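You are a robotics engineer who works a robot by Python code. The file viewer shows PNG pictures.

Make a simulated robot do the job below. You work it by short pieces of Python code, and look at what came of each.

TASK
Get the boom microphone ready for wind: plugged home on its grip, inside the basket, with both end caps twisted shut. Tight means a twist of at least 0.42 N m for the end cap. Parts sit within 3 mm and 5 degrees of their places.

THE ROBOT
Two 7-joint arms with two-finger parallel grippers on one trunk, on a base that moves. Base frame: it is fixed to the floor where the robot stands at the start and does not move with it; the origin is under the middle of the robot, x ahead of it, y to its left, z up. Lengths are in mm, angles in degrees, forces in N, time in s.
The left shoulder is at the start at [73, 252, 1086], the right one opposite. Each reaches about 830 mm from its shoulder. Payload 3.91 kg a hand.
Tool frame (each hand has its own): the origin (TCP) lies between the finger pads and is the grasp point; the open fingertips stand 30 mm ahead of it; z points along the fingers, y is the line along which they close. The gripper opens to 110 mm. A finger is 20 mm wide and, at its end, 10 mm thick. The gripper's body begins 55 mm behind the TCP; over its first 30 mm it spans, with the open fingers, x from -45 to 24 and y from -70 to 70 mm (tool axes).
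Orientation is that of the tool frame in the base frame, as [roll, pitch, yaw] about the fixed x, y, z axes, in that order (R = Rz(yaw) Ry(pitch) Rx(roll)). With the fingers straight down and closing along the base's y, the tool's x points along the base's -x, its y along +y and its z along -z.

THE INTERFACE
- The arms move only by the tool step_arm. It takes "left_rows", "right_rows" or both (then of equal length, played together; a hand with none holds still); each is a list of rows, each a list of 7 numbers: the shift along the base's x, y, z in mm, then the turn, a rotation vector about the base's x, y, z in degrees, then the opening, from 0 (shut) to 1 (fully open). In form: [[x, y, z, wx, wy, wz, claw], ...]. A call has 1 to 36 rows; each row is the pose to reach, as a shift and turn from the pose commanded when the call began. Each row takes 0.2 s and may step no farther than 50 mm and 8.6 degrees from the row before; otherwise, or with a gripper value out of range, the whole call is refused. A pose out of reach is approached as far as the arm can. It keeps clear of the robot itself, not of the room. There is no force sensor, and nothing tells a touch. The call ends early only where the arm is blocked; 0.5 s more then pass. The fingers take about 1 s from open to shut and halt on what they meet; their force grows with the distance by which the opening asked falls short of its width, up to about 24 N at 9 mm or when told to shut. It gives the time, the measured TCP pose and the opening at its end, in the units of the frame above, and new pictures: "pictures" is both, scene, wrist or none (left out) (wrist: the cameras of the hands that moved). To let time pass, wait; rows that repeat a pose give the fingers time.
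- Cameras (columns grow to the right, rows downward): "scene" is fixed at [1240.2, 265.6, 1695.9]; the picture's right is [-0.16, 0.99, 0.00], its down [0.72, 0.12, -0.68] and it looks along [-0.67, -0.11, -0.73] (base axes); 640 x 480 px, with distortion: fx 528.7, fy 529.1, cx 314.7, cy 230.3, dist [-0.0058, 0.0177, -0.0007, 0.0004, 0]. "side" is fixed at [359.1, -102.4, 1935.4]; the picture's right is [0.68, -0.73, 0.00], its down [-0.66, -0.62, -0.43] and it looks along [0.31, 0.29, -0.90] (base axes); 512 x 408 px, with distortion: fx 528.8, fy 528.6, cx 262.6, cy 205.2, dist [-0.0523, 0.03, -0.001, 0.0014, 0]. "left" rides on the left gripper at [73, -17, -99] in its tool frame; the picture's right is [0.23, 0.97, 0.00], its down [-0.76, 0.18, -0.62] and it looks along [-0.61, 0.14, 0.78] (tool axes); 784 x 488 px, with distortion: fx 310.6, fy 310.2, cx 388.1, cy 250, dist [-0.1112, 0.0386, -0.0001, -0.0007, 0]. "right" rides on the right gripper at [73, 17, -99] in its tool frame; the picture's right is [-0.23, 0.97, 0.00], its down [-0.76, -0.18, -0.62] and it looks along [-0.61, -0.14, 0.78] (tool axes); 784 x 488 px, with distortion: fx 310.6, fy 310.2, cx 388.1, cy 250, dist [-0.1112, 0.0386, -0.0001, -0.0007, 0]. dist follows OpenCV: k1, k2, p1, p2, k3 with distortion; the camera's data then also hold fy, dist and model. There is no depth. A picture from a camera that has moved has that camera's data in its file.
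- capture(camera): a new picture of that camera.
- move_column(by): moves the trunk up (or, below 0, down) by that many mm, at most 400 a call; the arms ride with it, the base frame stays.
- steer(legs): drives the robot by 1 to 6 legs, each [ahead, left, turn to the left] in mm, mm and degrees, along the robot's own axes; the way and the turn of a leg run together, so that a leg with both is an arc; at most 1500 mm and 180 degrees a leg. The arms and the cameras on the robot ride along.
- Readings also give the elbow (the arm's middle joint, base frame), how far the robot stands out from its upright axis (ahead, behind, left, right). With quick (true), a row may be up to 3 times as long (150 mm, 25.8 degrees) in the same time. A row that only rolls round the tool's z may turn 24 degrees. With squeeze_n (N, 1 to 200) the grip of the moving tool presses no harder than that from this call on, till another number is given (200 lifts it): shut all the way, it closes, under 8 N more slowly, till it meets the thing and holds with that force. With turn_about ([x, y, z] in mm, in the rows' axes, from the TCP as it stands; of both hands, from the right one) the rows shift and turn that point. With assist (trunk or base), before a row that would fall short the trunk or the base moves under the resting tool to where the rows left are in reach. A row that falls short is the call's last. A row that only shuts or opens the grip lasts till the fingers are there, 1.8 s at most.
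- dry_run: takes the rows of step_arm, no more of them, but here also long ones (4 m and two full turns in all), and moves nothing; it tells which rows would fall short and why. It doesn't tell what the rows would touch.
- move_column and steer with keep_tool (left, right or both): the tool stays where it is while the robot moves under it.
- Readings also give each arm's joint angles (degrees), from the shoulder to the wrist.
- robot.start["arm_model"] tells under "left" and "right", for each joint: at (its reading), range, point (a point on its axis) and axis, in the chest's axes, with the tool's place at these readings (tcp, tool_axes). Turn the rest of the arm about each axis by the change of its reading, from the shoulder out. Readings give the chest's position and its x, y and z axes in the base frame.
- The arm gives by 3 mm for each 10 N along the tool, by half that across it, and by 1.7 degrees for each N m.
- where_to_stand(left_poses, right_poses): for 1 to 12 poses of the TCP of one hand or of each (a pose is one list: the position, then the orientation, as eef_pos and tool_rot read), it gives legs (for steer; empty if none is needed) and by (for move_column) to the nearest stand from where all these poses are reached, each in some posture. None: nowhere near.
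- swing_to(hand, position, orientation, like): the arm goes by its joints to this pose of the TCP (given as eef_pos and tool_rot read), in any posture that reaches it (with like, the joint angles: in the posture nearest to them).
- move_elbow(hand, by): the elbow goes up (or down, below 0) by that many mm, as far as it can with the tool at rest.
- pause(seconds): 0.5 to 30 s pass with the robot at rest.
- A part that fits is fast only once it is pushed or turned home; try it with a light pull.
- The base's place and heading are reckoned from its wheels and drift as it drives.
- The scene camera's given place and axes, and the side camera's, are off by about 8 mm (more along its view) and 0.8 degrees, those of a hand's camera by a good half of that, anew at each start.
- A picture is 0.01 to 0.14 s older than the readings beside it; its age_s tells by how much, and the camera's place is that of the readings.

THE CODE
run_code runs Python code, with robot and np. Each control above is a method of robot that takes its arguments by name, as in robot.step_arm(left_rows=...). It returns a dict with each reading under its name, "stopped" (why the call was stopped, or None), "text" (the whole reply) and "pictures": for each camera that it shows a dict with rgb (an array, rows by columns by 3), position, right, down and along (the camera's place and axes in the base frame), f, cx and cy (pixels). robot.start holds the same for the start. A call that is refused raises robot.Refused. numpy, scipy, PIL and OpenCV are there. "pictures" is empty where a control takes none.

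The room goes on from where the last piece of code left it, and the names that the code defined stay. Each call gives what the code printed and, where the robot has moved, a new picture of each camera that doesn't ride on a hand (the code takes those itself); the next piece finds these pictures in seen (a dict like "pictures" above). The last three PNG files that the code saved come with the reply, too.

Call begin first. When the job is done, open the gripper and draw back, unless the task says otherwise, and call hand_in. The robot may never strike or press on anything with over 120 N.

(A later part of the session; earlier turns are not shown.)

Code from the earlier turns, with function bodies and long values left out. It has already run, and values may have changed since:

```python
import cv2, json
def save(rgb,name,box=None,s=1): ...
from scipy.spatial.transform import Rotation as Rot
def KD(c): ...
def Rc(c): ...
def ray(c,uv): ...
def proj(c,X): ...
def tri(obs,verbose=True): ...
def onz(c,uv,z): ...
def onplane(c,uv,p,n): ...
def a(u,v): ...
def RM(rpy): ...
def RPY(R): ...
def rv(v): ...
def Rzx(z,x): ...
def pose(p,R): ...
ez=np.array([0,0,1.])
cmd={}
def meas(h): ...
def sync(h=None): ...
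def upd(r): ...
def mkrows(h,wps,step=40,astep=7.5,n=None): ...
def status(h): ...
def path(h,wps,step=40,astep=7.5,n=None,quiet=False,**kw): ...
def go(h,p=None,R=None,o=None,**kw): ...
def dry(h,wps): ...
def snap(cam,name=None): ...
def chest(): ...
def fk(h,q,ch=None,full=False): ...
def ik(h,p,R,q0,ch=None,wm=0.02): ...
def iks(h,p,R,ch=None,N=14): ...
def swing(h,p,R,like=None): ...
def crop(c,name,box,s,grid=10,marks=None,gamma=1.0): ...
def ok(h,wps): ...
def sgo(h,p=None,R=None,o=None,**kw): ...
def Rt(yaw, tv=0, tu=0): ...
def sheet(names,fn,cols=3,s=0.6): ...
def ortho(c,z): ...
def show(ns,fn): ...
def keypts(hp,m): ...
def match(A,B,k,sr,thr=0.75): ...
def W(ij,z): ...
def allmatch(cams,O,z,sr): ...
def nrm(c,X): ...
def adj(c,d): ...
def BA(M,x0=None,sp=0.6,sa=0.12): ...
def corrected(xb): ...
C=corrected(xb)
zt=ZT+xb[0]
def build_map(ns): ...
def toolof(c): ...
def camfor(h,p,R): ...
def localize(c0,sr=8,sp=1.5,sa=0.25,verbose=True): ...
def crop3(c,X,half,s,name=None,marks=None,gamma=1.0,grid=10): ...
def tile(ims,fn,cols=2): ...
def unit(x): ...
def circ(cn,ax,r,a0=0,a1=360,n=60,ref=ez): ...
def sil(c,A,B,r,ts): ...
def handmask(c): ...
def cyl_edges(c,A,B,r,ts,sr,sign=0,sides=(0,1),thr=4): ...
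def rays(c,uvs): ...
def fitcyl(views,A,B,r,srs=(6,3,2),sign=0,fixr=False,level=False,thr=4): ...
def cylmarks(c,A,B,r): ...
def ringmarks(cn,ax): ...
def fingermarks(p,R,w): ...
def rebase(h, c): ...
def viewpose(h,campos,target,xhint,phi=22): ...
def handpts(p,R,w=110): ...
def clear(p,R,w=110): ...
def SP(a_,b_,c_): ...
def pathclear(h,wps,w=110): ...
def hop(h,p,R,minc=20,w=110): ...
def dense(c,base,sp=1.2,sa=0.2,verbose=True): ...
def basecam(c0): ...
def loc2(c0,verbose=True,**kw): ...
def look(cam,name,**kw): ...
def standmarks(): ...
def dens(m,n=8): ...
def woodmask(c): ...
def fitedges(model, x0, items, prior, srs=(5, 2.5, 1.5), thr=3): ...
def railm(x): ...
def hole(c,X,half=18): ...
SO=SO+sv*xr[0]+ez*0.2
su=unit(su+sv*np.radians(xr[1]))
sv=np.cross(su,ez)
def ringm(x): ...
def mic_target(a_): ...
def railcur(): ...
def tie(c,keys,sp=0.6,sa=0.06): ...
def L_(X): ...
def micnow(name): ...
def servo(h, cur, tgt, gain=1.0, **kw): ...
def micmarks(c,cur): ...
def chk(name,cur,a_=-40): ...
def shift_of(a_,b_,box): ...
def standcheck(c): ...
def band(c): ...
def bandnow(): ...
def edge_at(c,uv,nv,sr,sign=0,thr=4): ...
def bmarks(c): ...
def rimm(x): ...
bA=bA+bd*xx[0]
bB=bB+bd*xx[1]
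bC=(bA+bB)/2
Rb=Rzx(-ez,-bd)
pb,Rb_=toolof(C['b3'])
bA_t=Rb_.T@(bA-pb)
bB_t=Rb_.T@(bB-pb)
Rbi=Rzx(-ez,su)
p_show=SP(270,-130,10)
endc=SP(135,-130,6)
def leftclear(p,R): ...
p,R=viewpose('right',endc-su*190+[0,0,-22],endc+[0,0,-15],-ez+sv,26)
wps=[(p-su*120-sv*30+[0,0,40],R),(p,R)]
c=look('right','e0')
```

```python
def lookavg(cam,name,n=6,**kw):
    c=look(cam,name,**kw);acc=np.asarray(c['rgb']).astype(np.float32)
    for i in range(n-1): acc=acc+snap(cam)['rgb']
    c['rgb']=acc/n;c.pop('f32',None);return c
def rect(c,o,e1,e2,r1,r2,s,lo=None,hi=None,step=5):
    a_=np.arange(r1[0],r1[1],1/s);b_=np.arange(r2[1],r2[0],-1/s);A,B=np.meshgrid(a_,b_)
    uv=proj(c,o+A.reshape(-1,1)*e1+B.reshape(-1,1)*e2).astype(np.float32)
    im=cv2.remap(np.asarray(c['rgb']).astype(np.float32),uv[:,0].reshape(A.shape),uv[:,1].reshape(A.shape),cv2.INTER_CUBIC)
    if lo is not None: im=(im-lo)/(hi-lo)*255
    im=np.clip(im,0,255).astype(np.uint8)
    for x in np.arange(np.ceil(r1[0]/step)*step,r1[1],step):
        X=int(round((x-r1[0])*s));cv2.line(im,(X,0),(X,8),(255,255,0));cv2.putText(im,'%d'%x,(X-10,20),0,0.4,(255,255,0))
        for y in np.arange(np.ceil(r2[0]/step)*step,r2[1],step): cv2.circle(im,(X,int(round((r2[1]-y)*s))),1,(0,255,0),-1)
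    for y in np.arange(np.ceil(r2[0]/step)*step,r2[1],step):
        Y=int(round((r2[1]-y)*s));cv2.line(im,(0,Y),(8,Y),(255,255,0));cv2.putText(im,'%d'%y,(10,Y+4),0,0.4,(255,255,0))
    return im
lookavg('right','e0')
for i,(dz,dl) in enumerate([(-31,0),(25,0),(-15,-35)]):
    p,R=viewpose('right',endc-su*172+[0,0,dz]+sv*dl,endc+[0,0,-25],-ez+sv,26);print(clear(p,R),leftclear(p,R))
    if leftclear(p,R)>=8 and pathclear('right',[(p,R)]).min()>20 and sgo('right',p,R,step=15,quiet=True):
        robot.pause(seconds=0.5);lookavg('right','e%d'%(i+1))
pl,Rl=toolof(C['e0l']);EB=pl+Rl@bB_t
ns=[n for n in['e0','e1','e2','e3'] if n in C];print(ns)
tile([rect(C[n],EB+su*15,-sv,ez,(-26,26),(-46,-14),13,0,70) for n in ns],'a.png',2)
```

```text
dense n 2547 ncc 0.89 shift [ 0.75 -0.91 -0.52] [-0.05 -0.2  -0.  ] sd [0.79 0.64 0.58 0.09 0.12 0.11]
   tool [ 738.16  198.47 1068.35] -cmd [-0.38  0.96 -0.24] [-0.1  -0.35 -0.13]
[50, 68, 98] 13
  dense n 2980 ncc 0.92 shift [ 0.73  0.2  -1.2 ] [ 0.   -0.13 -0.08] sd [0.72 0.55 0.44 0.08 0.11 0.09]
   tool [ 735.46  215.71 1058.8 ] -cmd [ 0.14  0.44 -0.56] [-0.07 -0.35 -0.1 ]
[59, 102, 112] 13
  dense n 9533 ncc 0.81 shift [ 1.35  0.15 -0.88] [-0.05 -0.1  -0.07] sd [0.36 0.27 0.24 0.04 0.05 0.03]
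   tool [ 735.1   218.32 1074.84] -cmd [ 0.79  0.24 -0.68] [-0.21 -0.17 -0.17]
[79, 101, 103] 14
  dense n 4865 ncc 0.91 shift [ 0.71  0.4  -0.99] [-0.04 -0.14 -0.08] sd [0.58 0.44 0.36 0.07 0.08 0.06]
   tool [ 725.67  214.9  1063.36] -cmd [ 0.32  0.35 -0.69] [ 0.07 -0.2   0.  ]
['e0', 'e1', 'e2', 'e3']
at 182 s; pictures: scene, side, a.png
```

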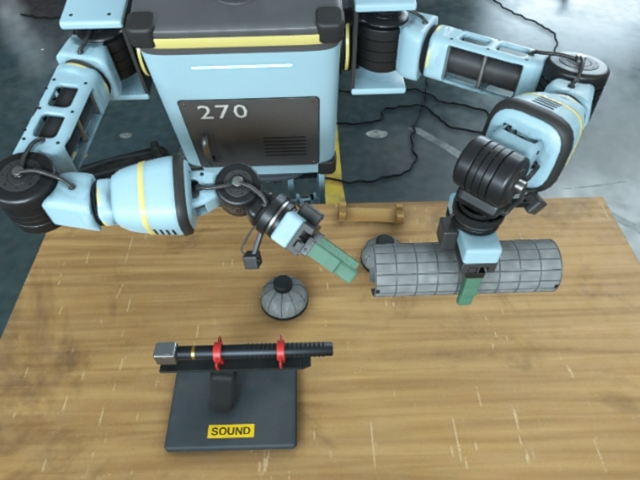

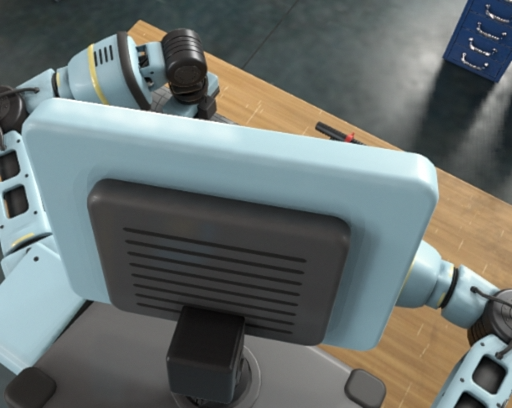

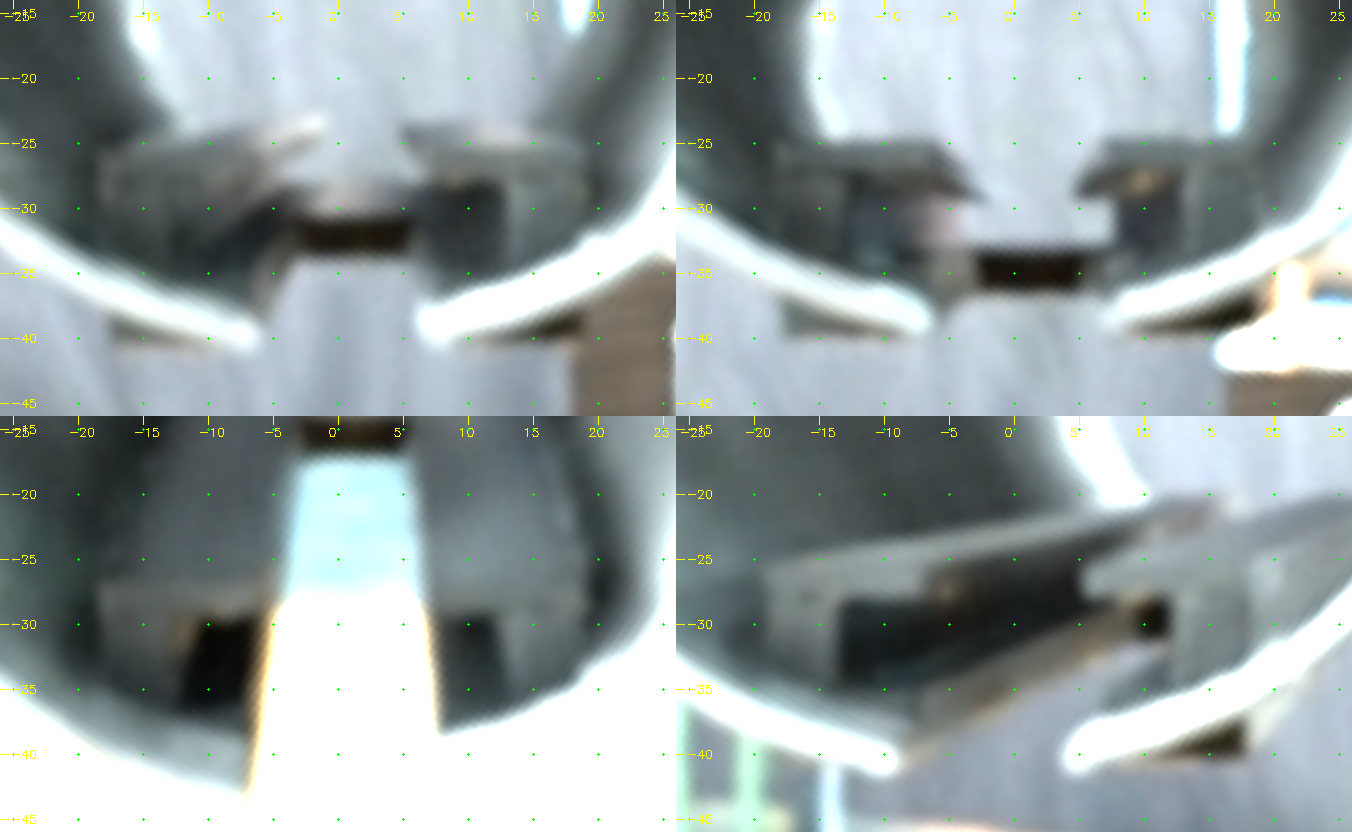

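```python
def rim2(x):
    return {'B':circ(EB+su*x[0]+sv*x[1]+ez*x[2],su,x[3],-150,150,50)}
xx=fitedges(rim2,[0,0,0,40],[(C[n],'B',None,0) for n in ns],np.array([1,2,2,.3]),srs=(2,1.5))
go('right',cmd['right'][0]-su*130-sv*10+[0,0,30],quiet=True)
pv,Rv=viewpose('right',SP(-20,-235,70),SP(40,0,-15),-sv-ez,22);print(clear(pv,Rv))
hop('right',pv,Rv)
db=unit(bA_t-bB_t)
Rbi=Rot.align_vectors([su,-ez],[db,[0,0,1]],weights=[1e6,1])[0].as_matrix()
def b_target(a_,dz=0.5): return SP(a_,0,dz)-Rbi@bB_t
def bnow(name,wait=0.5):
    if wait: robot.pause(seconds=wait)
    c=loc2(snap('left',name),verbose=False);C[name]=c;p,R=toolof(c)
    print(name,'lead',L_(p+R@bB_t),'tail',L_(p+R@bA_t),'roll %.2f'%np.degrees(R[:,2]@sv));return p,R
wps=[(b_target(130),Rbi),(b_target(90),Rbi)]
if ok('left',wps): path('left',wps,step=25)
cur=bnow('k0');c=look('right','k0r');cs=look('scene','k0s');print(leftclear(*cmd['right']))
tile([C['k0']['rgb'],c['rgb']],'l.png',1)
```

```text
fit [-1.55  0.14  0.16 39.73] [(46, 0.09, 0.2), (35, 0.07, 0.15), (30, -0.05, 0.29), (32, -0.46, 0.55)]
[47, 80, 177]
left pos [ 842.5  373.7 1060. ] err [-2.56 -2.23  0.34] roterr [-0.17 -0.23 -0.01] w 79.0 j [108.9, 37.6, -83.8, 71.7, 88.5, -96.3, -56.9]
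k0 lead [88.85  0.28  1.26] tail [357.76   0.64   0.92] roll 0.12
  dense n 5407 ncc 0.96 shift [-0.09  0.08  0.01] [-0.15 -0.02 -0.11] sd [0.33 0.36 0.26 0.06 0.04 0.02]
   tool [ 777.95  129.64 1112.25] -cmd [-0.16  0.53  0.6 ] [-0.24 -0.09  0.15]
  dense n 75382 ncc 0.92 shift [-0.13  0.03  0.03] [-0.03 -0.03 -0.01] sd [0.16 0.13 0.05 0.01 0.01 0.  ]
73
at 189 s; pictures: scene, side, l.png
```

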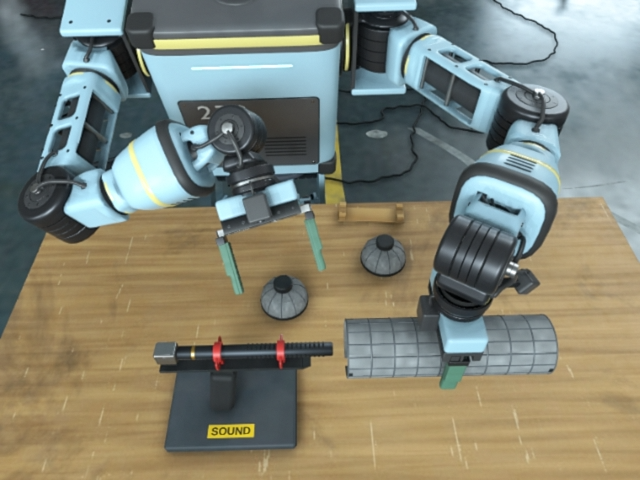

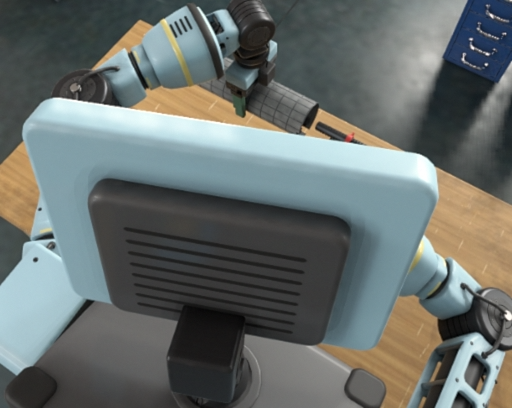

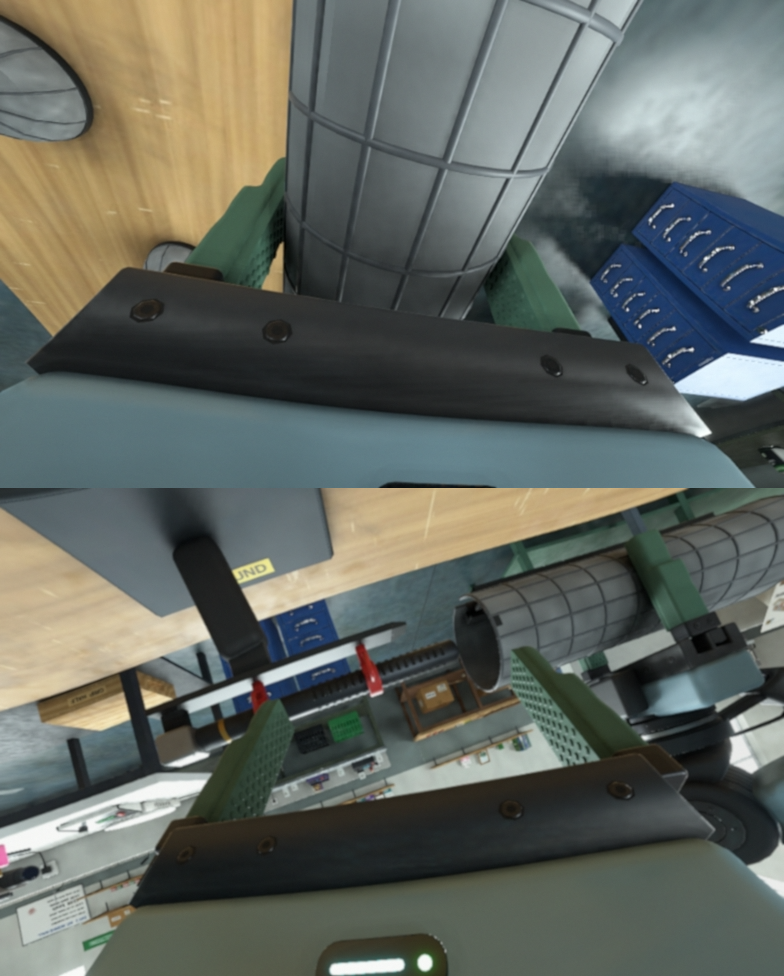

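```python
cd=look('side','k0d')
def basketm(c_list,cur):
    A0=cur[0]+cur[1]@bB_t;B0=cur[0]+cur[1]@bA_t
    def m(x):
        A=A0+su*x[0]+sv*x[1]+ez*x[2];B=B0+sv*x[3]+ez*x[4];out={'rim':circ(A,B-A,40,-150,150,50)}
        for i,c in enumerate(c_list):
            s=sil(c,A,B,40.1,np.linspace(0.02,0.98,50));out['s%d_0'%i],out['s%d_1'%i]=s
        return out
    return m,A0,B0
m,A0,B0=basketm([c,cs,cd],cur)
tile([crop3(c,SP(130,0,0),(200,90),3.2,gamma=0.7,marks=list(m(np.zeros(5)).values())[:3]+list(railcur().values()),grid=20),crop3(cs,SP(170,0,0),(160,72),4,marks=[m(np.zeros(5))[k] for k in('rim','s1_0','s1_1')],grid=20)],'a.png',1)
xx=fitedges(m,np.zeros(5),[(c,'rim',None,0),(c,'s0_1',slice(0,12),0),(c,'s0_0',slice(0,12),0),(cs,'s1_0',None,0),(cs,'s1_1',None,0),(cd,'s2_0',slice(0,18),0),(cd,'s2_1',slice(0,18),0)],np.array([2,2,2,2,2]),srs=(2.5,1.5))
```

```text
dense n 11605 ncc 0.97 shift [ 0.29 -0.43  0.08] [ 0.02  0.01 -0.02] sd [0.31 0.5  0.1  0.02 0.01 0.  ]
fit [-1.37  0.08 -0.12 -0.15 -0.64] [(38, -0.08, 0.35), (12, -0.76, 0.76), (8, 0.64, 0.64), (46, 0.24, 0.25), (38, -0.22, 0.22), (18, 0.48, 0.48), (15, -0.13, 0.13)]
at 189 s; pictures: a.png
```

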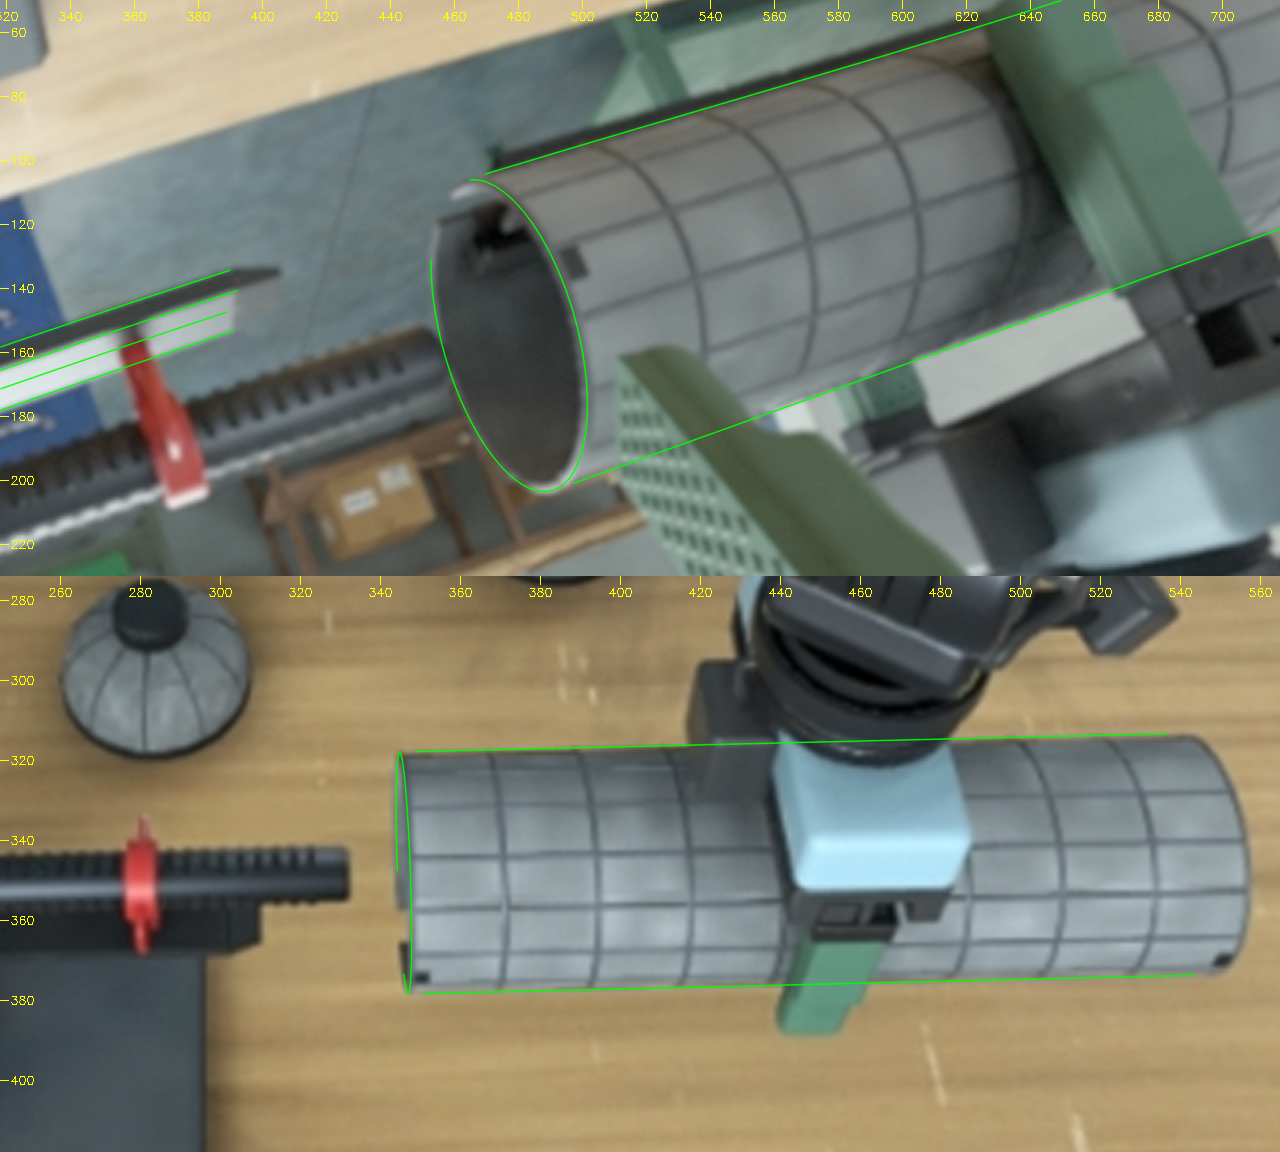

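```python
bB_t=bB_t-db*1.4;bA_t=bA_t+np.array([0,0,0.5]);db=unit(bA_t-bB_t)
Rbi=Rot.align_vectors([su,-ez],[db,[0,0,1]],weights=[1e6,1])[0].as_matrix()
servo('left',cur,(b_target(50),Rbi),step=8,quiet=True);cur=bnow('k1')
servo('left',cur,(b_target(37),Rbi),step=3,quiet=True);cur=bnow('k2')
def bchk(name,cur,a_=30):
    c=loc2(snap('right',name+'r'),verbose=False);C[name+'r']=c;cs=dict(C['i4s']);cs.update(rgb=snap('scene',name+'s')['rgb']);cs.pop('f32',None);C[name+'s']=cs
    A=cur[0]+cur[1]@bB_t;mk=[circ(A,su,40)]
    tile([crop3(c,SP(a_,0,-10),(120,70),5,gamma=0.7,marks=mk,grid=20),crop3(cs,SP(a_,0,-10),(120,70),5,gamma=0.7,marks=mk,grid=20)],'a.png',1)
    standcheck(cs)
bchk('k2',cur)
```

```text
k1 lead [49.6  -1.49  1.49] tail [319.91  -1.08   0.61] roll 0.11
k2 lead [36.74  0.74 -0.48] tail [307.05   1.31   1.18] roll -0.37
{'sock': ([-0.10000000149011612, 0.009999999776482582], 0.987), 'label': ([-0.07000000029802322, -0.019999999552965164], 0.999), 'plate': ([-0.019999999552965164, -0.09000000357627869], 0.991)}
at 193 s; pictures: scene, side, a.png
```

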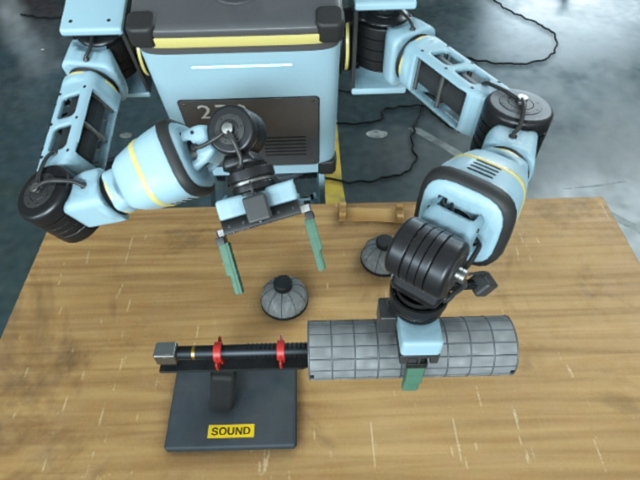

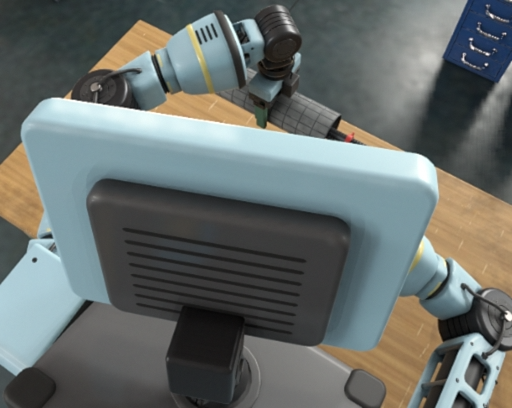

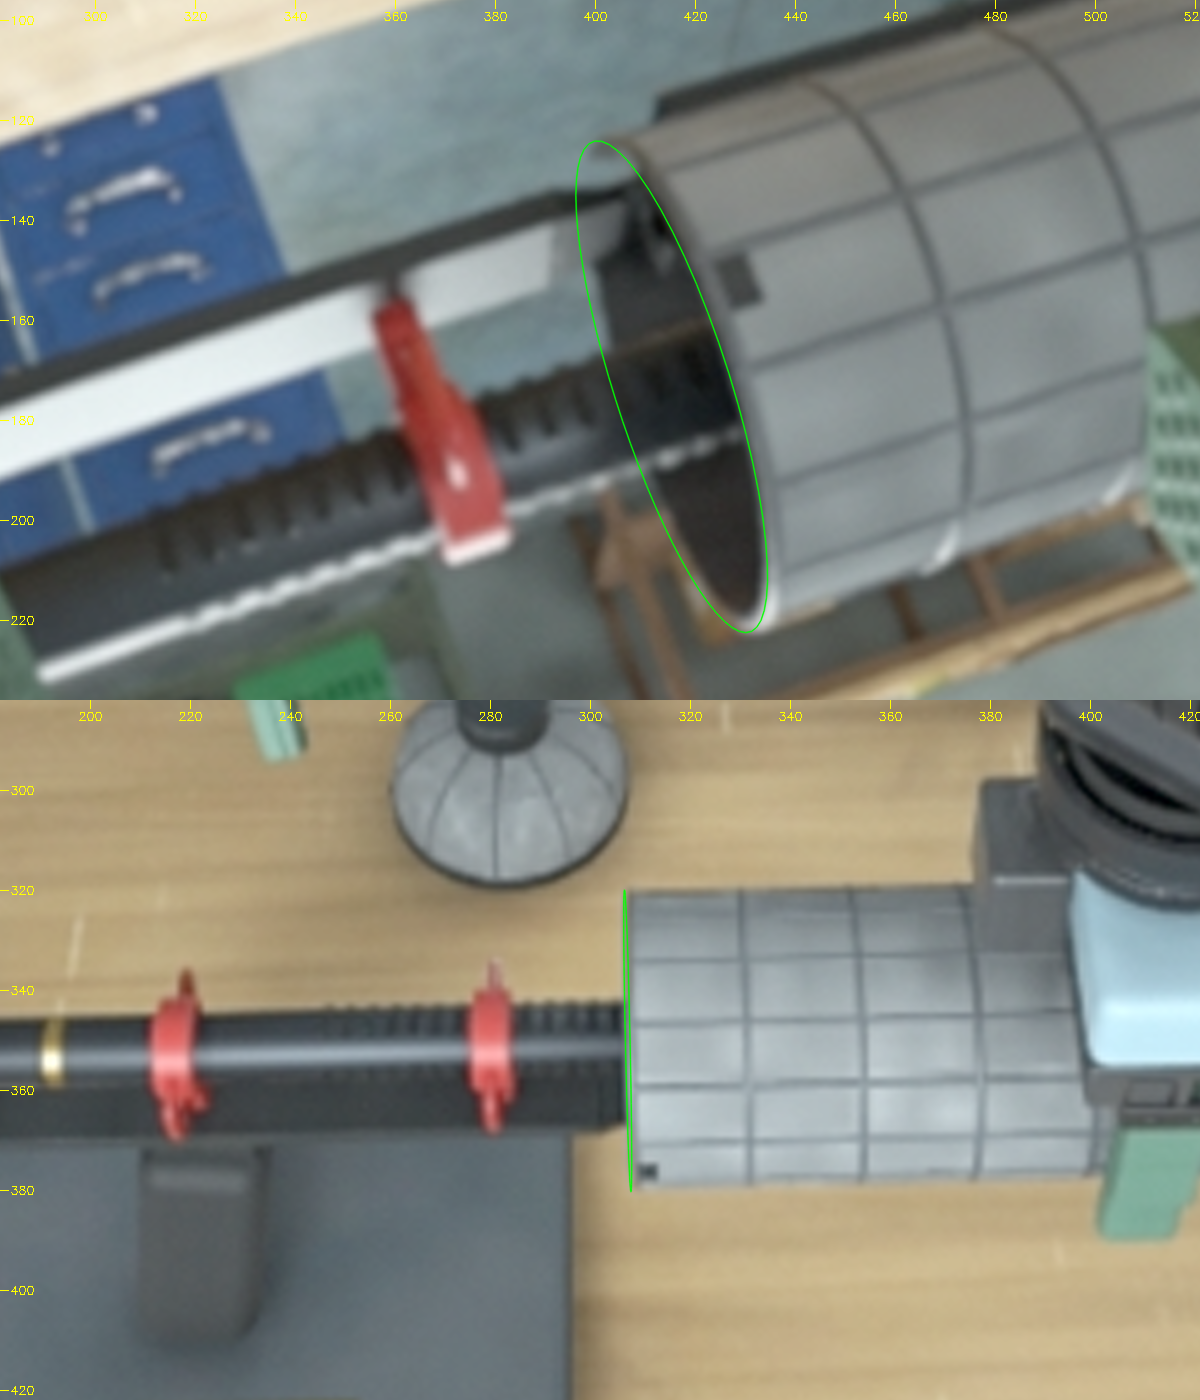

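```python
def bstep(cur,da,gain=0.5,step=2,dz=0.5):
    tp,tR=b_target(0,dz),Rbi;pc,Rc_=cmd['left'];e=tp-cur[0];e-=su*(e@su)
    w=Rot.from_matrix(tR@cur[1].T).as_rotvec(degrees=True)
    go('left',pc+e*gain+su*da,rv(w*gain)@Rc_,step=step,quiet=True)
a_exp=36.7
for i,da in enumerate([-8,-8,-10]):
    bstep(cur,da);a_exp+=da;cur=bnow('k3');lag=L_(cur[0]+cur[1]@bB_t)[0]-a_exp;print('lag',lag)
    if lag>2: break
bchk('k3',cur)
```

```text
k3 lead [28.91  0.87  0.55] tail [299.23   0.28   0.86] roll -0.07
lag 0.21388277307608305
k3 lead [21.43  1.   -0.08] tail [291.75   0.49   0.24] roll -0.07
lag 0.7316568811149224
k3 lead [11.73  0.57 -0.15] tail [282.05  -0.05   0.12] roll -0.08
lag 1.0301944777537049
{'sock': ([-0.10999999940395355, -0.029999999329447746], 0.985), 'label': ([-0.07000000029802322, -0.019999999552965164], 0.999), 'plate': ([-0.05000000074505806, -0.05000000074505806], 0.996)}
at 198 s; pictures: scene, side, a.png
```

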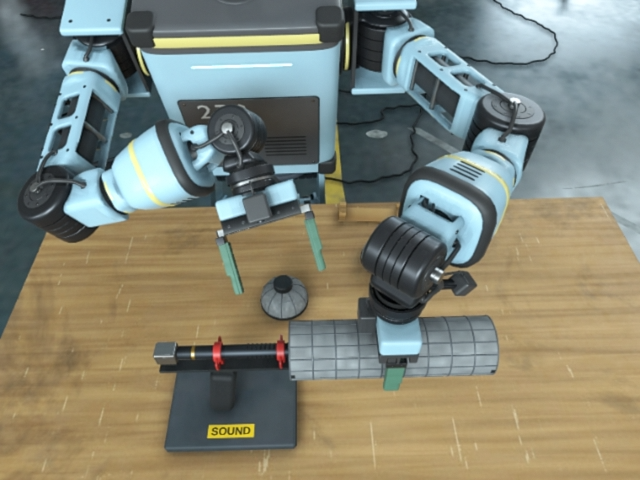

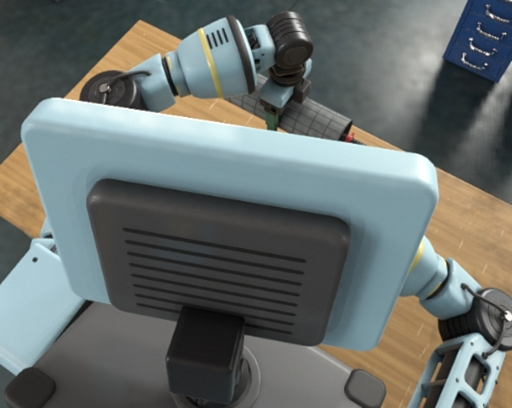

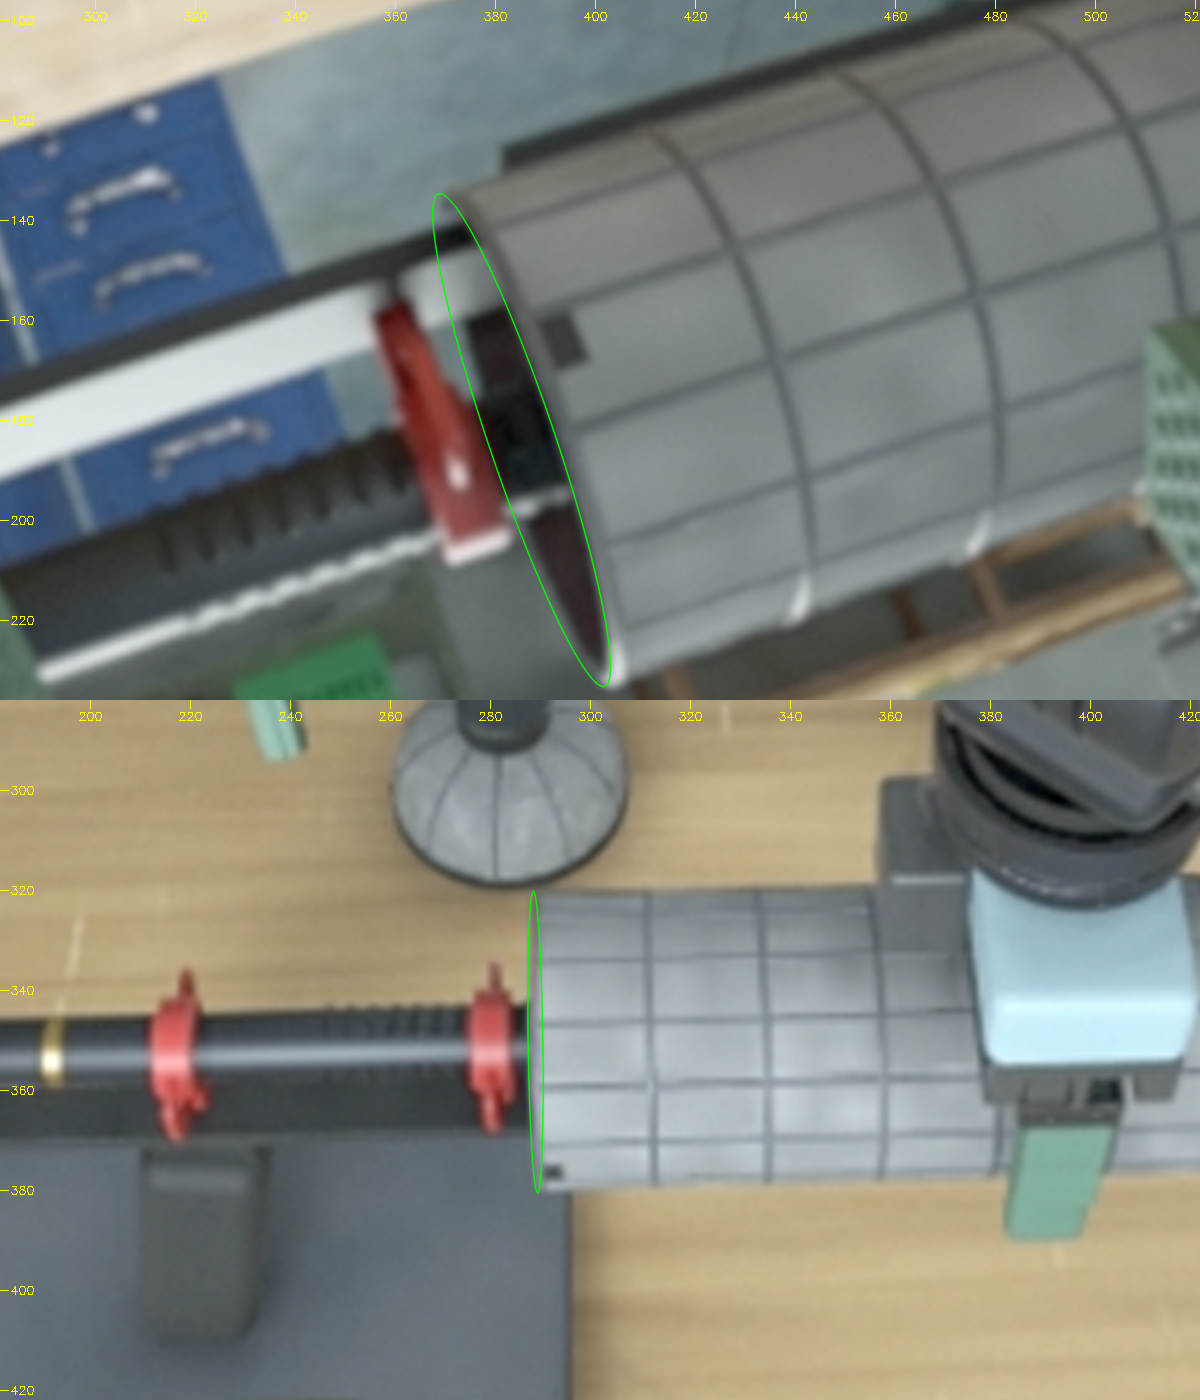

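```python
pv,Rv=viewpose('right',SP(-290,-200,60),SP(-150,0,-15),-sv-ez,24);print(L_(pv),clear(pv,Rv))
hop('right',pv,Rv)
for i,da in enumerate([-14,-14,-25,-20,-14,-14,-25]):
    bstep(cur,da,0.3,step=3.5,dz=0.2);a_exp+=da;cur=bnow('k4');lag=L_(cur[0]+cur[1]@bB_t)[0]-a_exp;print('lag %.2f'%lag)
    if lag>2.8: break
bchk('k4',cur,-110)
```

```text
[-238.51  -86.43   42.08] [70, 126, 148]
k4 lead [-2.26  0.07  0.56] tail [268.05  -0.71   1.45] roll -0.04
lag 1.04
k4 lead [-16.66   0.33  -0.36] tail [253.66  -0.28  -0.47] roll -0.08
lag 0.64
k4 lead [-41.55   0.03   0.45] tail [228.76   0.2    0.64] roll 0.02
lag 0.75
k4 lead [-62.44   0.01   0.19] tail [207.88  -0.73  -0.47] roll 0.15
lag -0.14
k4 lead [-76.03   0.08   0.1 ] tail [194.29   0.28  -0.24] roll 0.02
lag 0.27
k4 lead [-90.05   0.05   0.39] tail [180.27  -0.     0.22] roll 0.04
lag 0.25
k4 lead [-114.22    0.07    0.56] tail [156.1   -0.49   0.29] roll 0.06
lag 1.08
{'sock': ([-0.1599999964237213, 0.0], 0.974), 'label': ([-0.05999999865889549, -0.0], 0.999), 'plate': ([-0.07000000029802322, -0.07000000029802322], 0.991)}
at 214 s; pictures: scene, side, a.png
```

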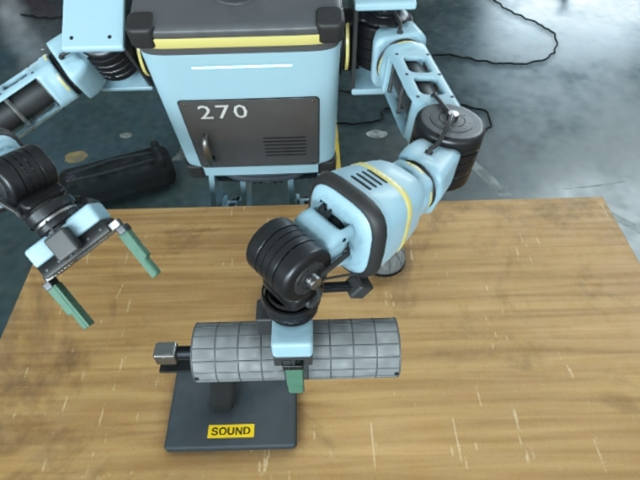

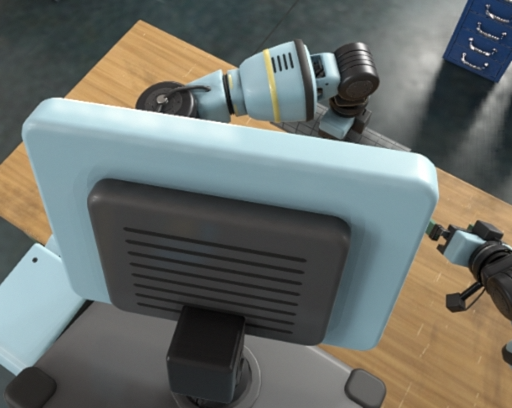

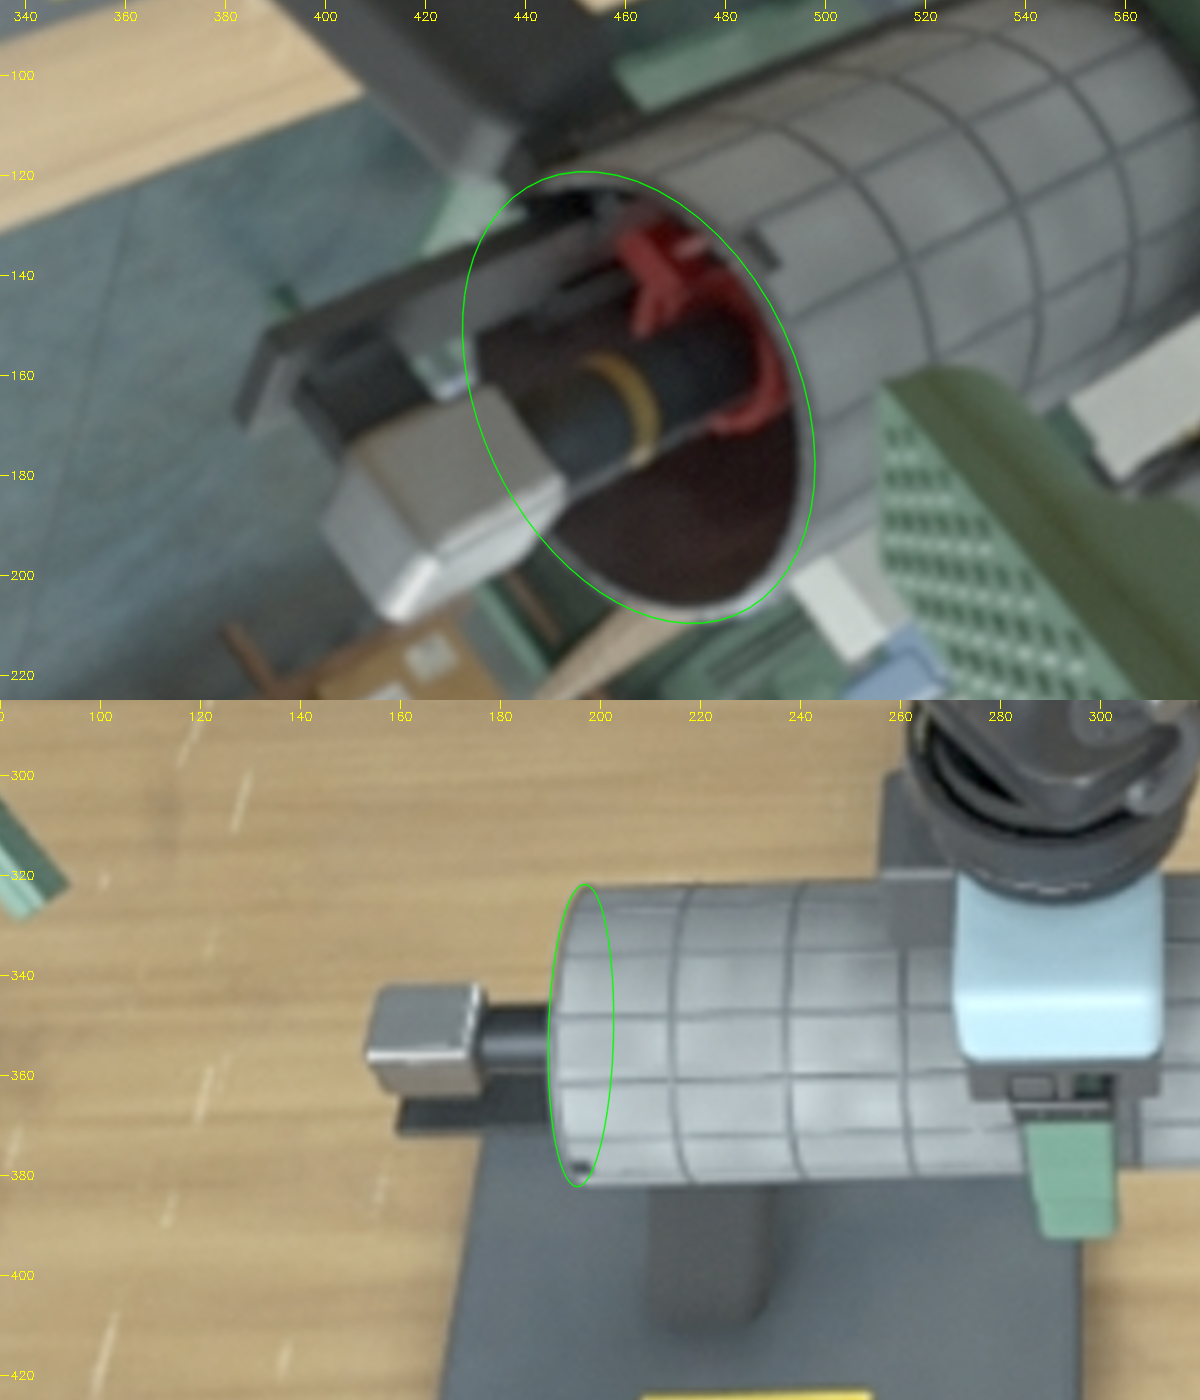

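```python
for i,da in enumerate([-22,-12,-10,-8,-4,-4,-4,-4,-4,-4,-4]):
    bstep(cur,da,0.3,step=2.5 if abs(da)>5 else 1.5,dz=0.2);a_exp+=da;cur=bnow('k5');lag=L_(cur[0]+cur[1]@bB_t)[0]-a_exp;print('lag %.2f'%lag)
    if lag>2.3: break
BOX={'label':(200,418,262,444),'plate':(160,430,190,458)}
bchk('k5',cur,-150)
```

```text
k5 lead [-137.57    0.1     0.19] tail [132.75  -0.26  -0.29] roll 0.07
lag -0.27
k5 lead [-148.83   -0.04    0.13] tail [121.48  -0.66   0.32] roll 0.19
lag 0.47
k5 lead [-158.63    0.05    0.88] tail [111.68  -0.72   0.37] roll 0.18
lag 0.67
k5 lead [-166.52    0.04    0.51] tail [103.79  -0.23   0.4 ] roll 0.17
lag 0.78
k5 lead [-170.81   -0.09    0.73] tail [99.51  0.1   0.31] roll 0.17
lag 0.49
k5 lead [-175.62    0.26    0.64] tail [94.69  0.82  0.43] roll -0.28
lag -0.32
k5 lead [-178.69    0.2     0.92] tail [91.62  0.38  0.65] roll -0.16
lag 0.61
k5 lead [-183.06    0.13    0.25] tail [87.26  0.35 -0.08] roll -0.18
lag 0.24
k5 lead [-186.52    0.01    0.16] tail [83.8  -0.08  0.44] roll 0.01
lag 0.78
k5 lead [-186.63    0.1    -0.22] tail [83.68  0.05  0.55] roll -0.12
lag 4.67
{'label': ([-0.09000000357627869, -0.05000000074505806], 0.998), 'plate': ([-0.05999999865889549, -0.10000000149011612], 0.99)}
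at 230 s; pictures: scene, side, a.png
```

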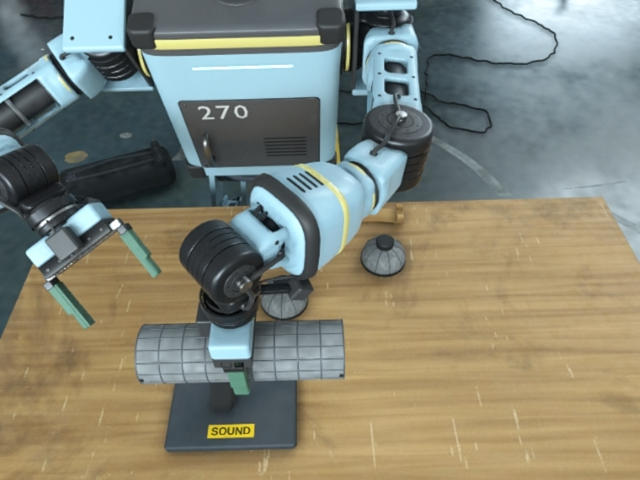

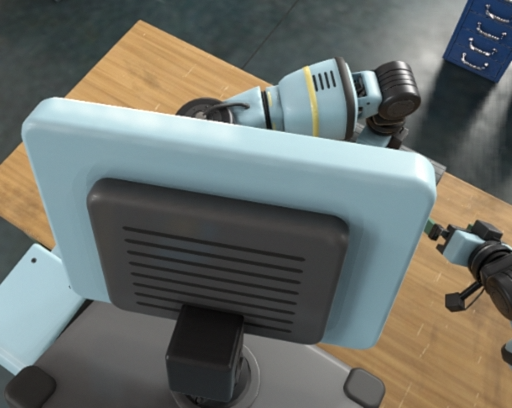

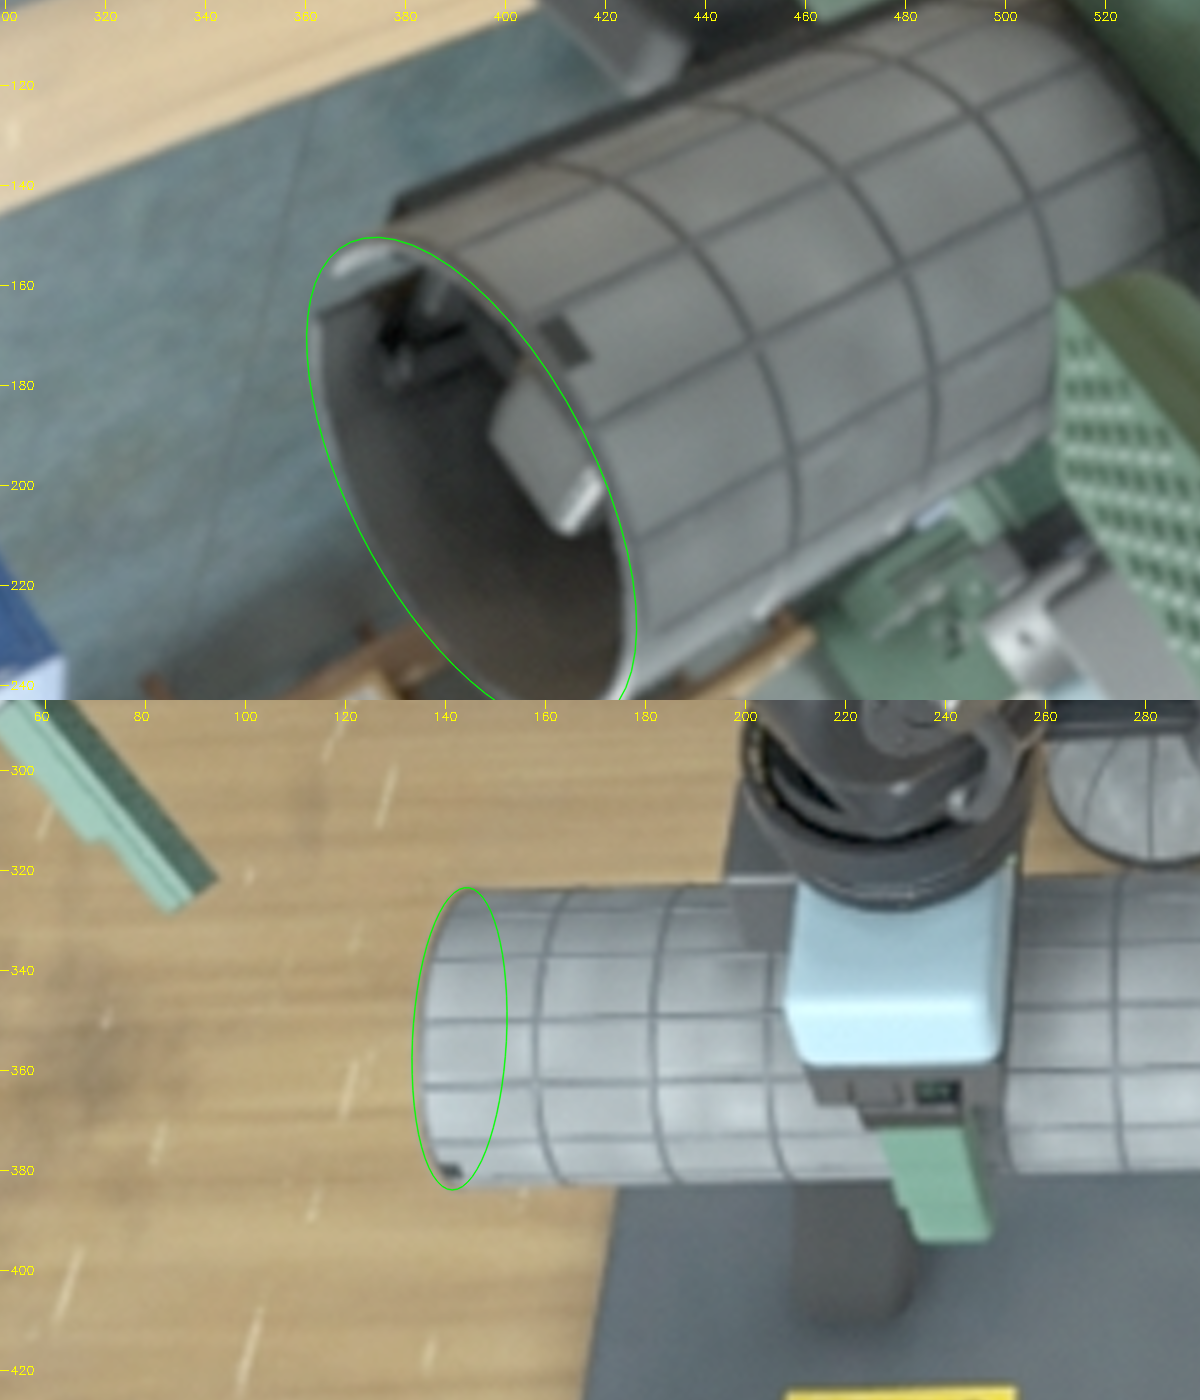

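```python
go('left',cmd['left'][0]+su*4,step=1.5,quiet=True);cur=bnow('k6')
go('left',cmd['left'][0]+su*2.5,step=1,quiet=True);cur=bnow('k7')
go('left',cmd['left'][0]-su*5.5,step=1.5,quiet=True);cur=bnow('k8')
go('left',cmd['left'][0]+su*2.5,step=1.5,quiet=True);cur=bnow('k9')
```

```text
k6 lead [-186.64   -0.02   -0.12] tail [83.68  0.02  0.73] roll 0.09
k7 lead [-184.98   -0.11    0.01] tail [85.34 -0.3  -0.16] roll 0.19
k8 lead [-186.65   -0.06   -0.29] tail [83.66 -0.41  0.27] roll 0.08
k9 lead [-186.62   -0.03   -0.06] tail [83.69 -0.33  0.79] roll 0.09
at 235 s; pictures: scene, side
```

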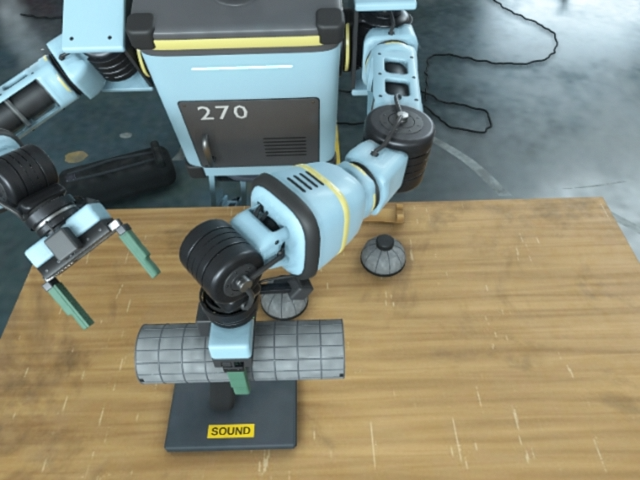

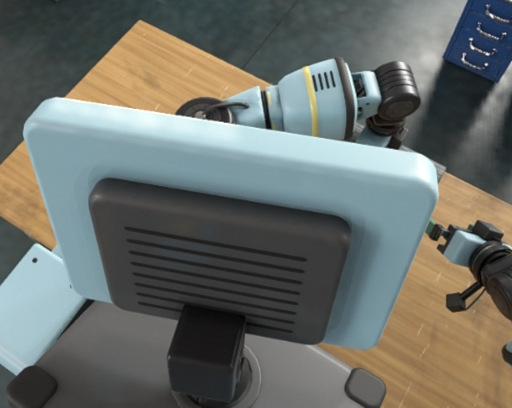

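```python
def onrect(n,x,y): return proj(C[n],EB+su*15-sv*x+ez*y)[0]
X=tri([(C['e0'],onrect('e0',1.3,-33.7)),(C['e1'],onrect('e1',1.2,-36.3)),(C['e2'],onrect('e2',1.5,-17.3))]);print('keel depth',(X-EB)@su+1.5,'z',X[2]-EB[2])
tile([rect(C[n],SO-sv*5.5,su,ez,(-110,-50),(-60,-25),11,0,90) for n in['st4','r2','i0r0','i4r']],'a.png',2)
```

```text
[ 713.93  377.47 1022.09] [array([0.1, 0.3]), array([ 0.3, -0.1]), array([-0.3, -0.3])]
keel depth 113.70353546044774 z -39.094300530332475
at 235 s; pictures: a.png
```

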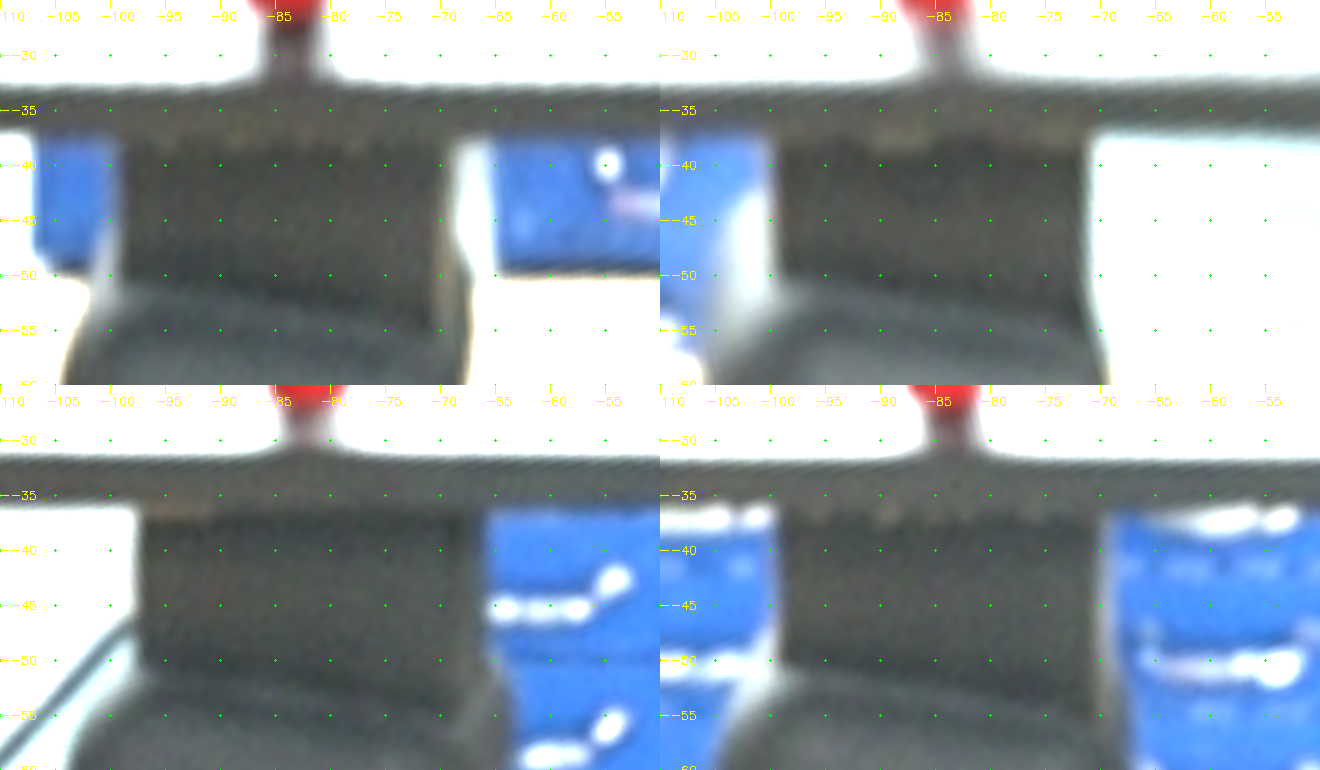

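```python
go('left',o=0.78,n=1,quiet=True);go('left',o=1.0,n=1,quiet=True);cur=bnow('k10');rebase('left',C['k10'])
p0=cmd['left'][0]
path('left',[(p0+[0,0,95],Rbi),(p0+[0,0,100]+su*250-sv*70,Rbi)],step=30)
def scenepic(name):
    cs=dict(C['i4s']);cs.update(rgb=snap('scene',name)['rgb']);cs.pop('f32',None);C[name]=cs;return cs
cs=scenepic('k11s')
def basket_ends(cs):
    m=lambda x:{'L':circ(SP(x[0],0,0),su,40,-40,95,30),'T':circ(SP(x[1],0,0),su,40,-40,95,30)}
    return fitedges(m,[-186,84],[(cs,'L',None,0),(cs,'T',None,0)],np.array([9,9]),srs=(4,2))
basket_ends(cs)
cB=np.array([683,111,zt]);cA=np.array([557,285,zt])
tile([crop3(C[n],cB+[0,0,30],65,5,gamma=0.7) for n in['cr4','cr1']]+[crop3(C[n],cA+[0,0,30],65,5,gamma=0.7) for n in['cl7','m1']],'a.png')
```

```text
k10 lead [-187.61   -1.73    0.25] tail [82.7  -1.03  1.07] roll 0.10
left pos [ 776.9  337.6 1158.8] err [-2.6   0.22 -1.27] roterr [-0.   -0.1  -0.21] w 109.8 j [119.2, 43.1, -82.3, 88.6, 97.8, -105.4, -44.0]
fit [-183.25   84.95] [(30, -0.03, 0.21), (27, -0.03, 0.19)]
at 240 s; pictures: scene, side, a.png
```

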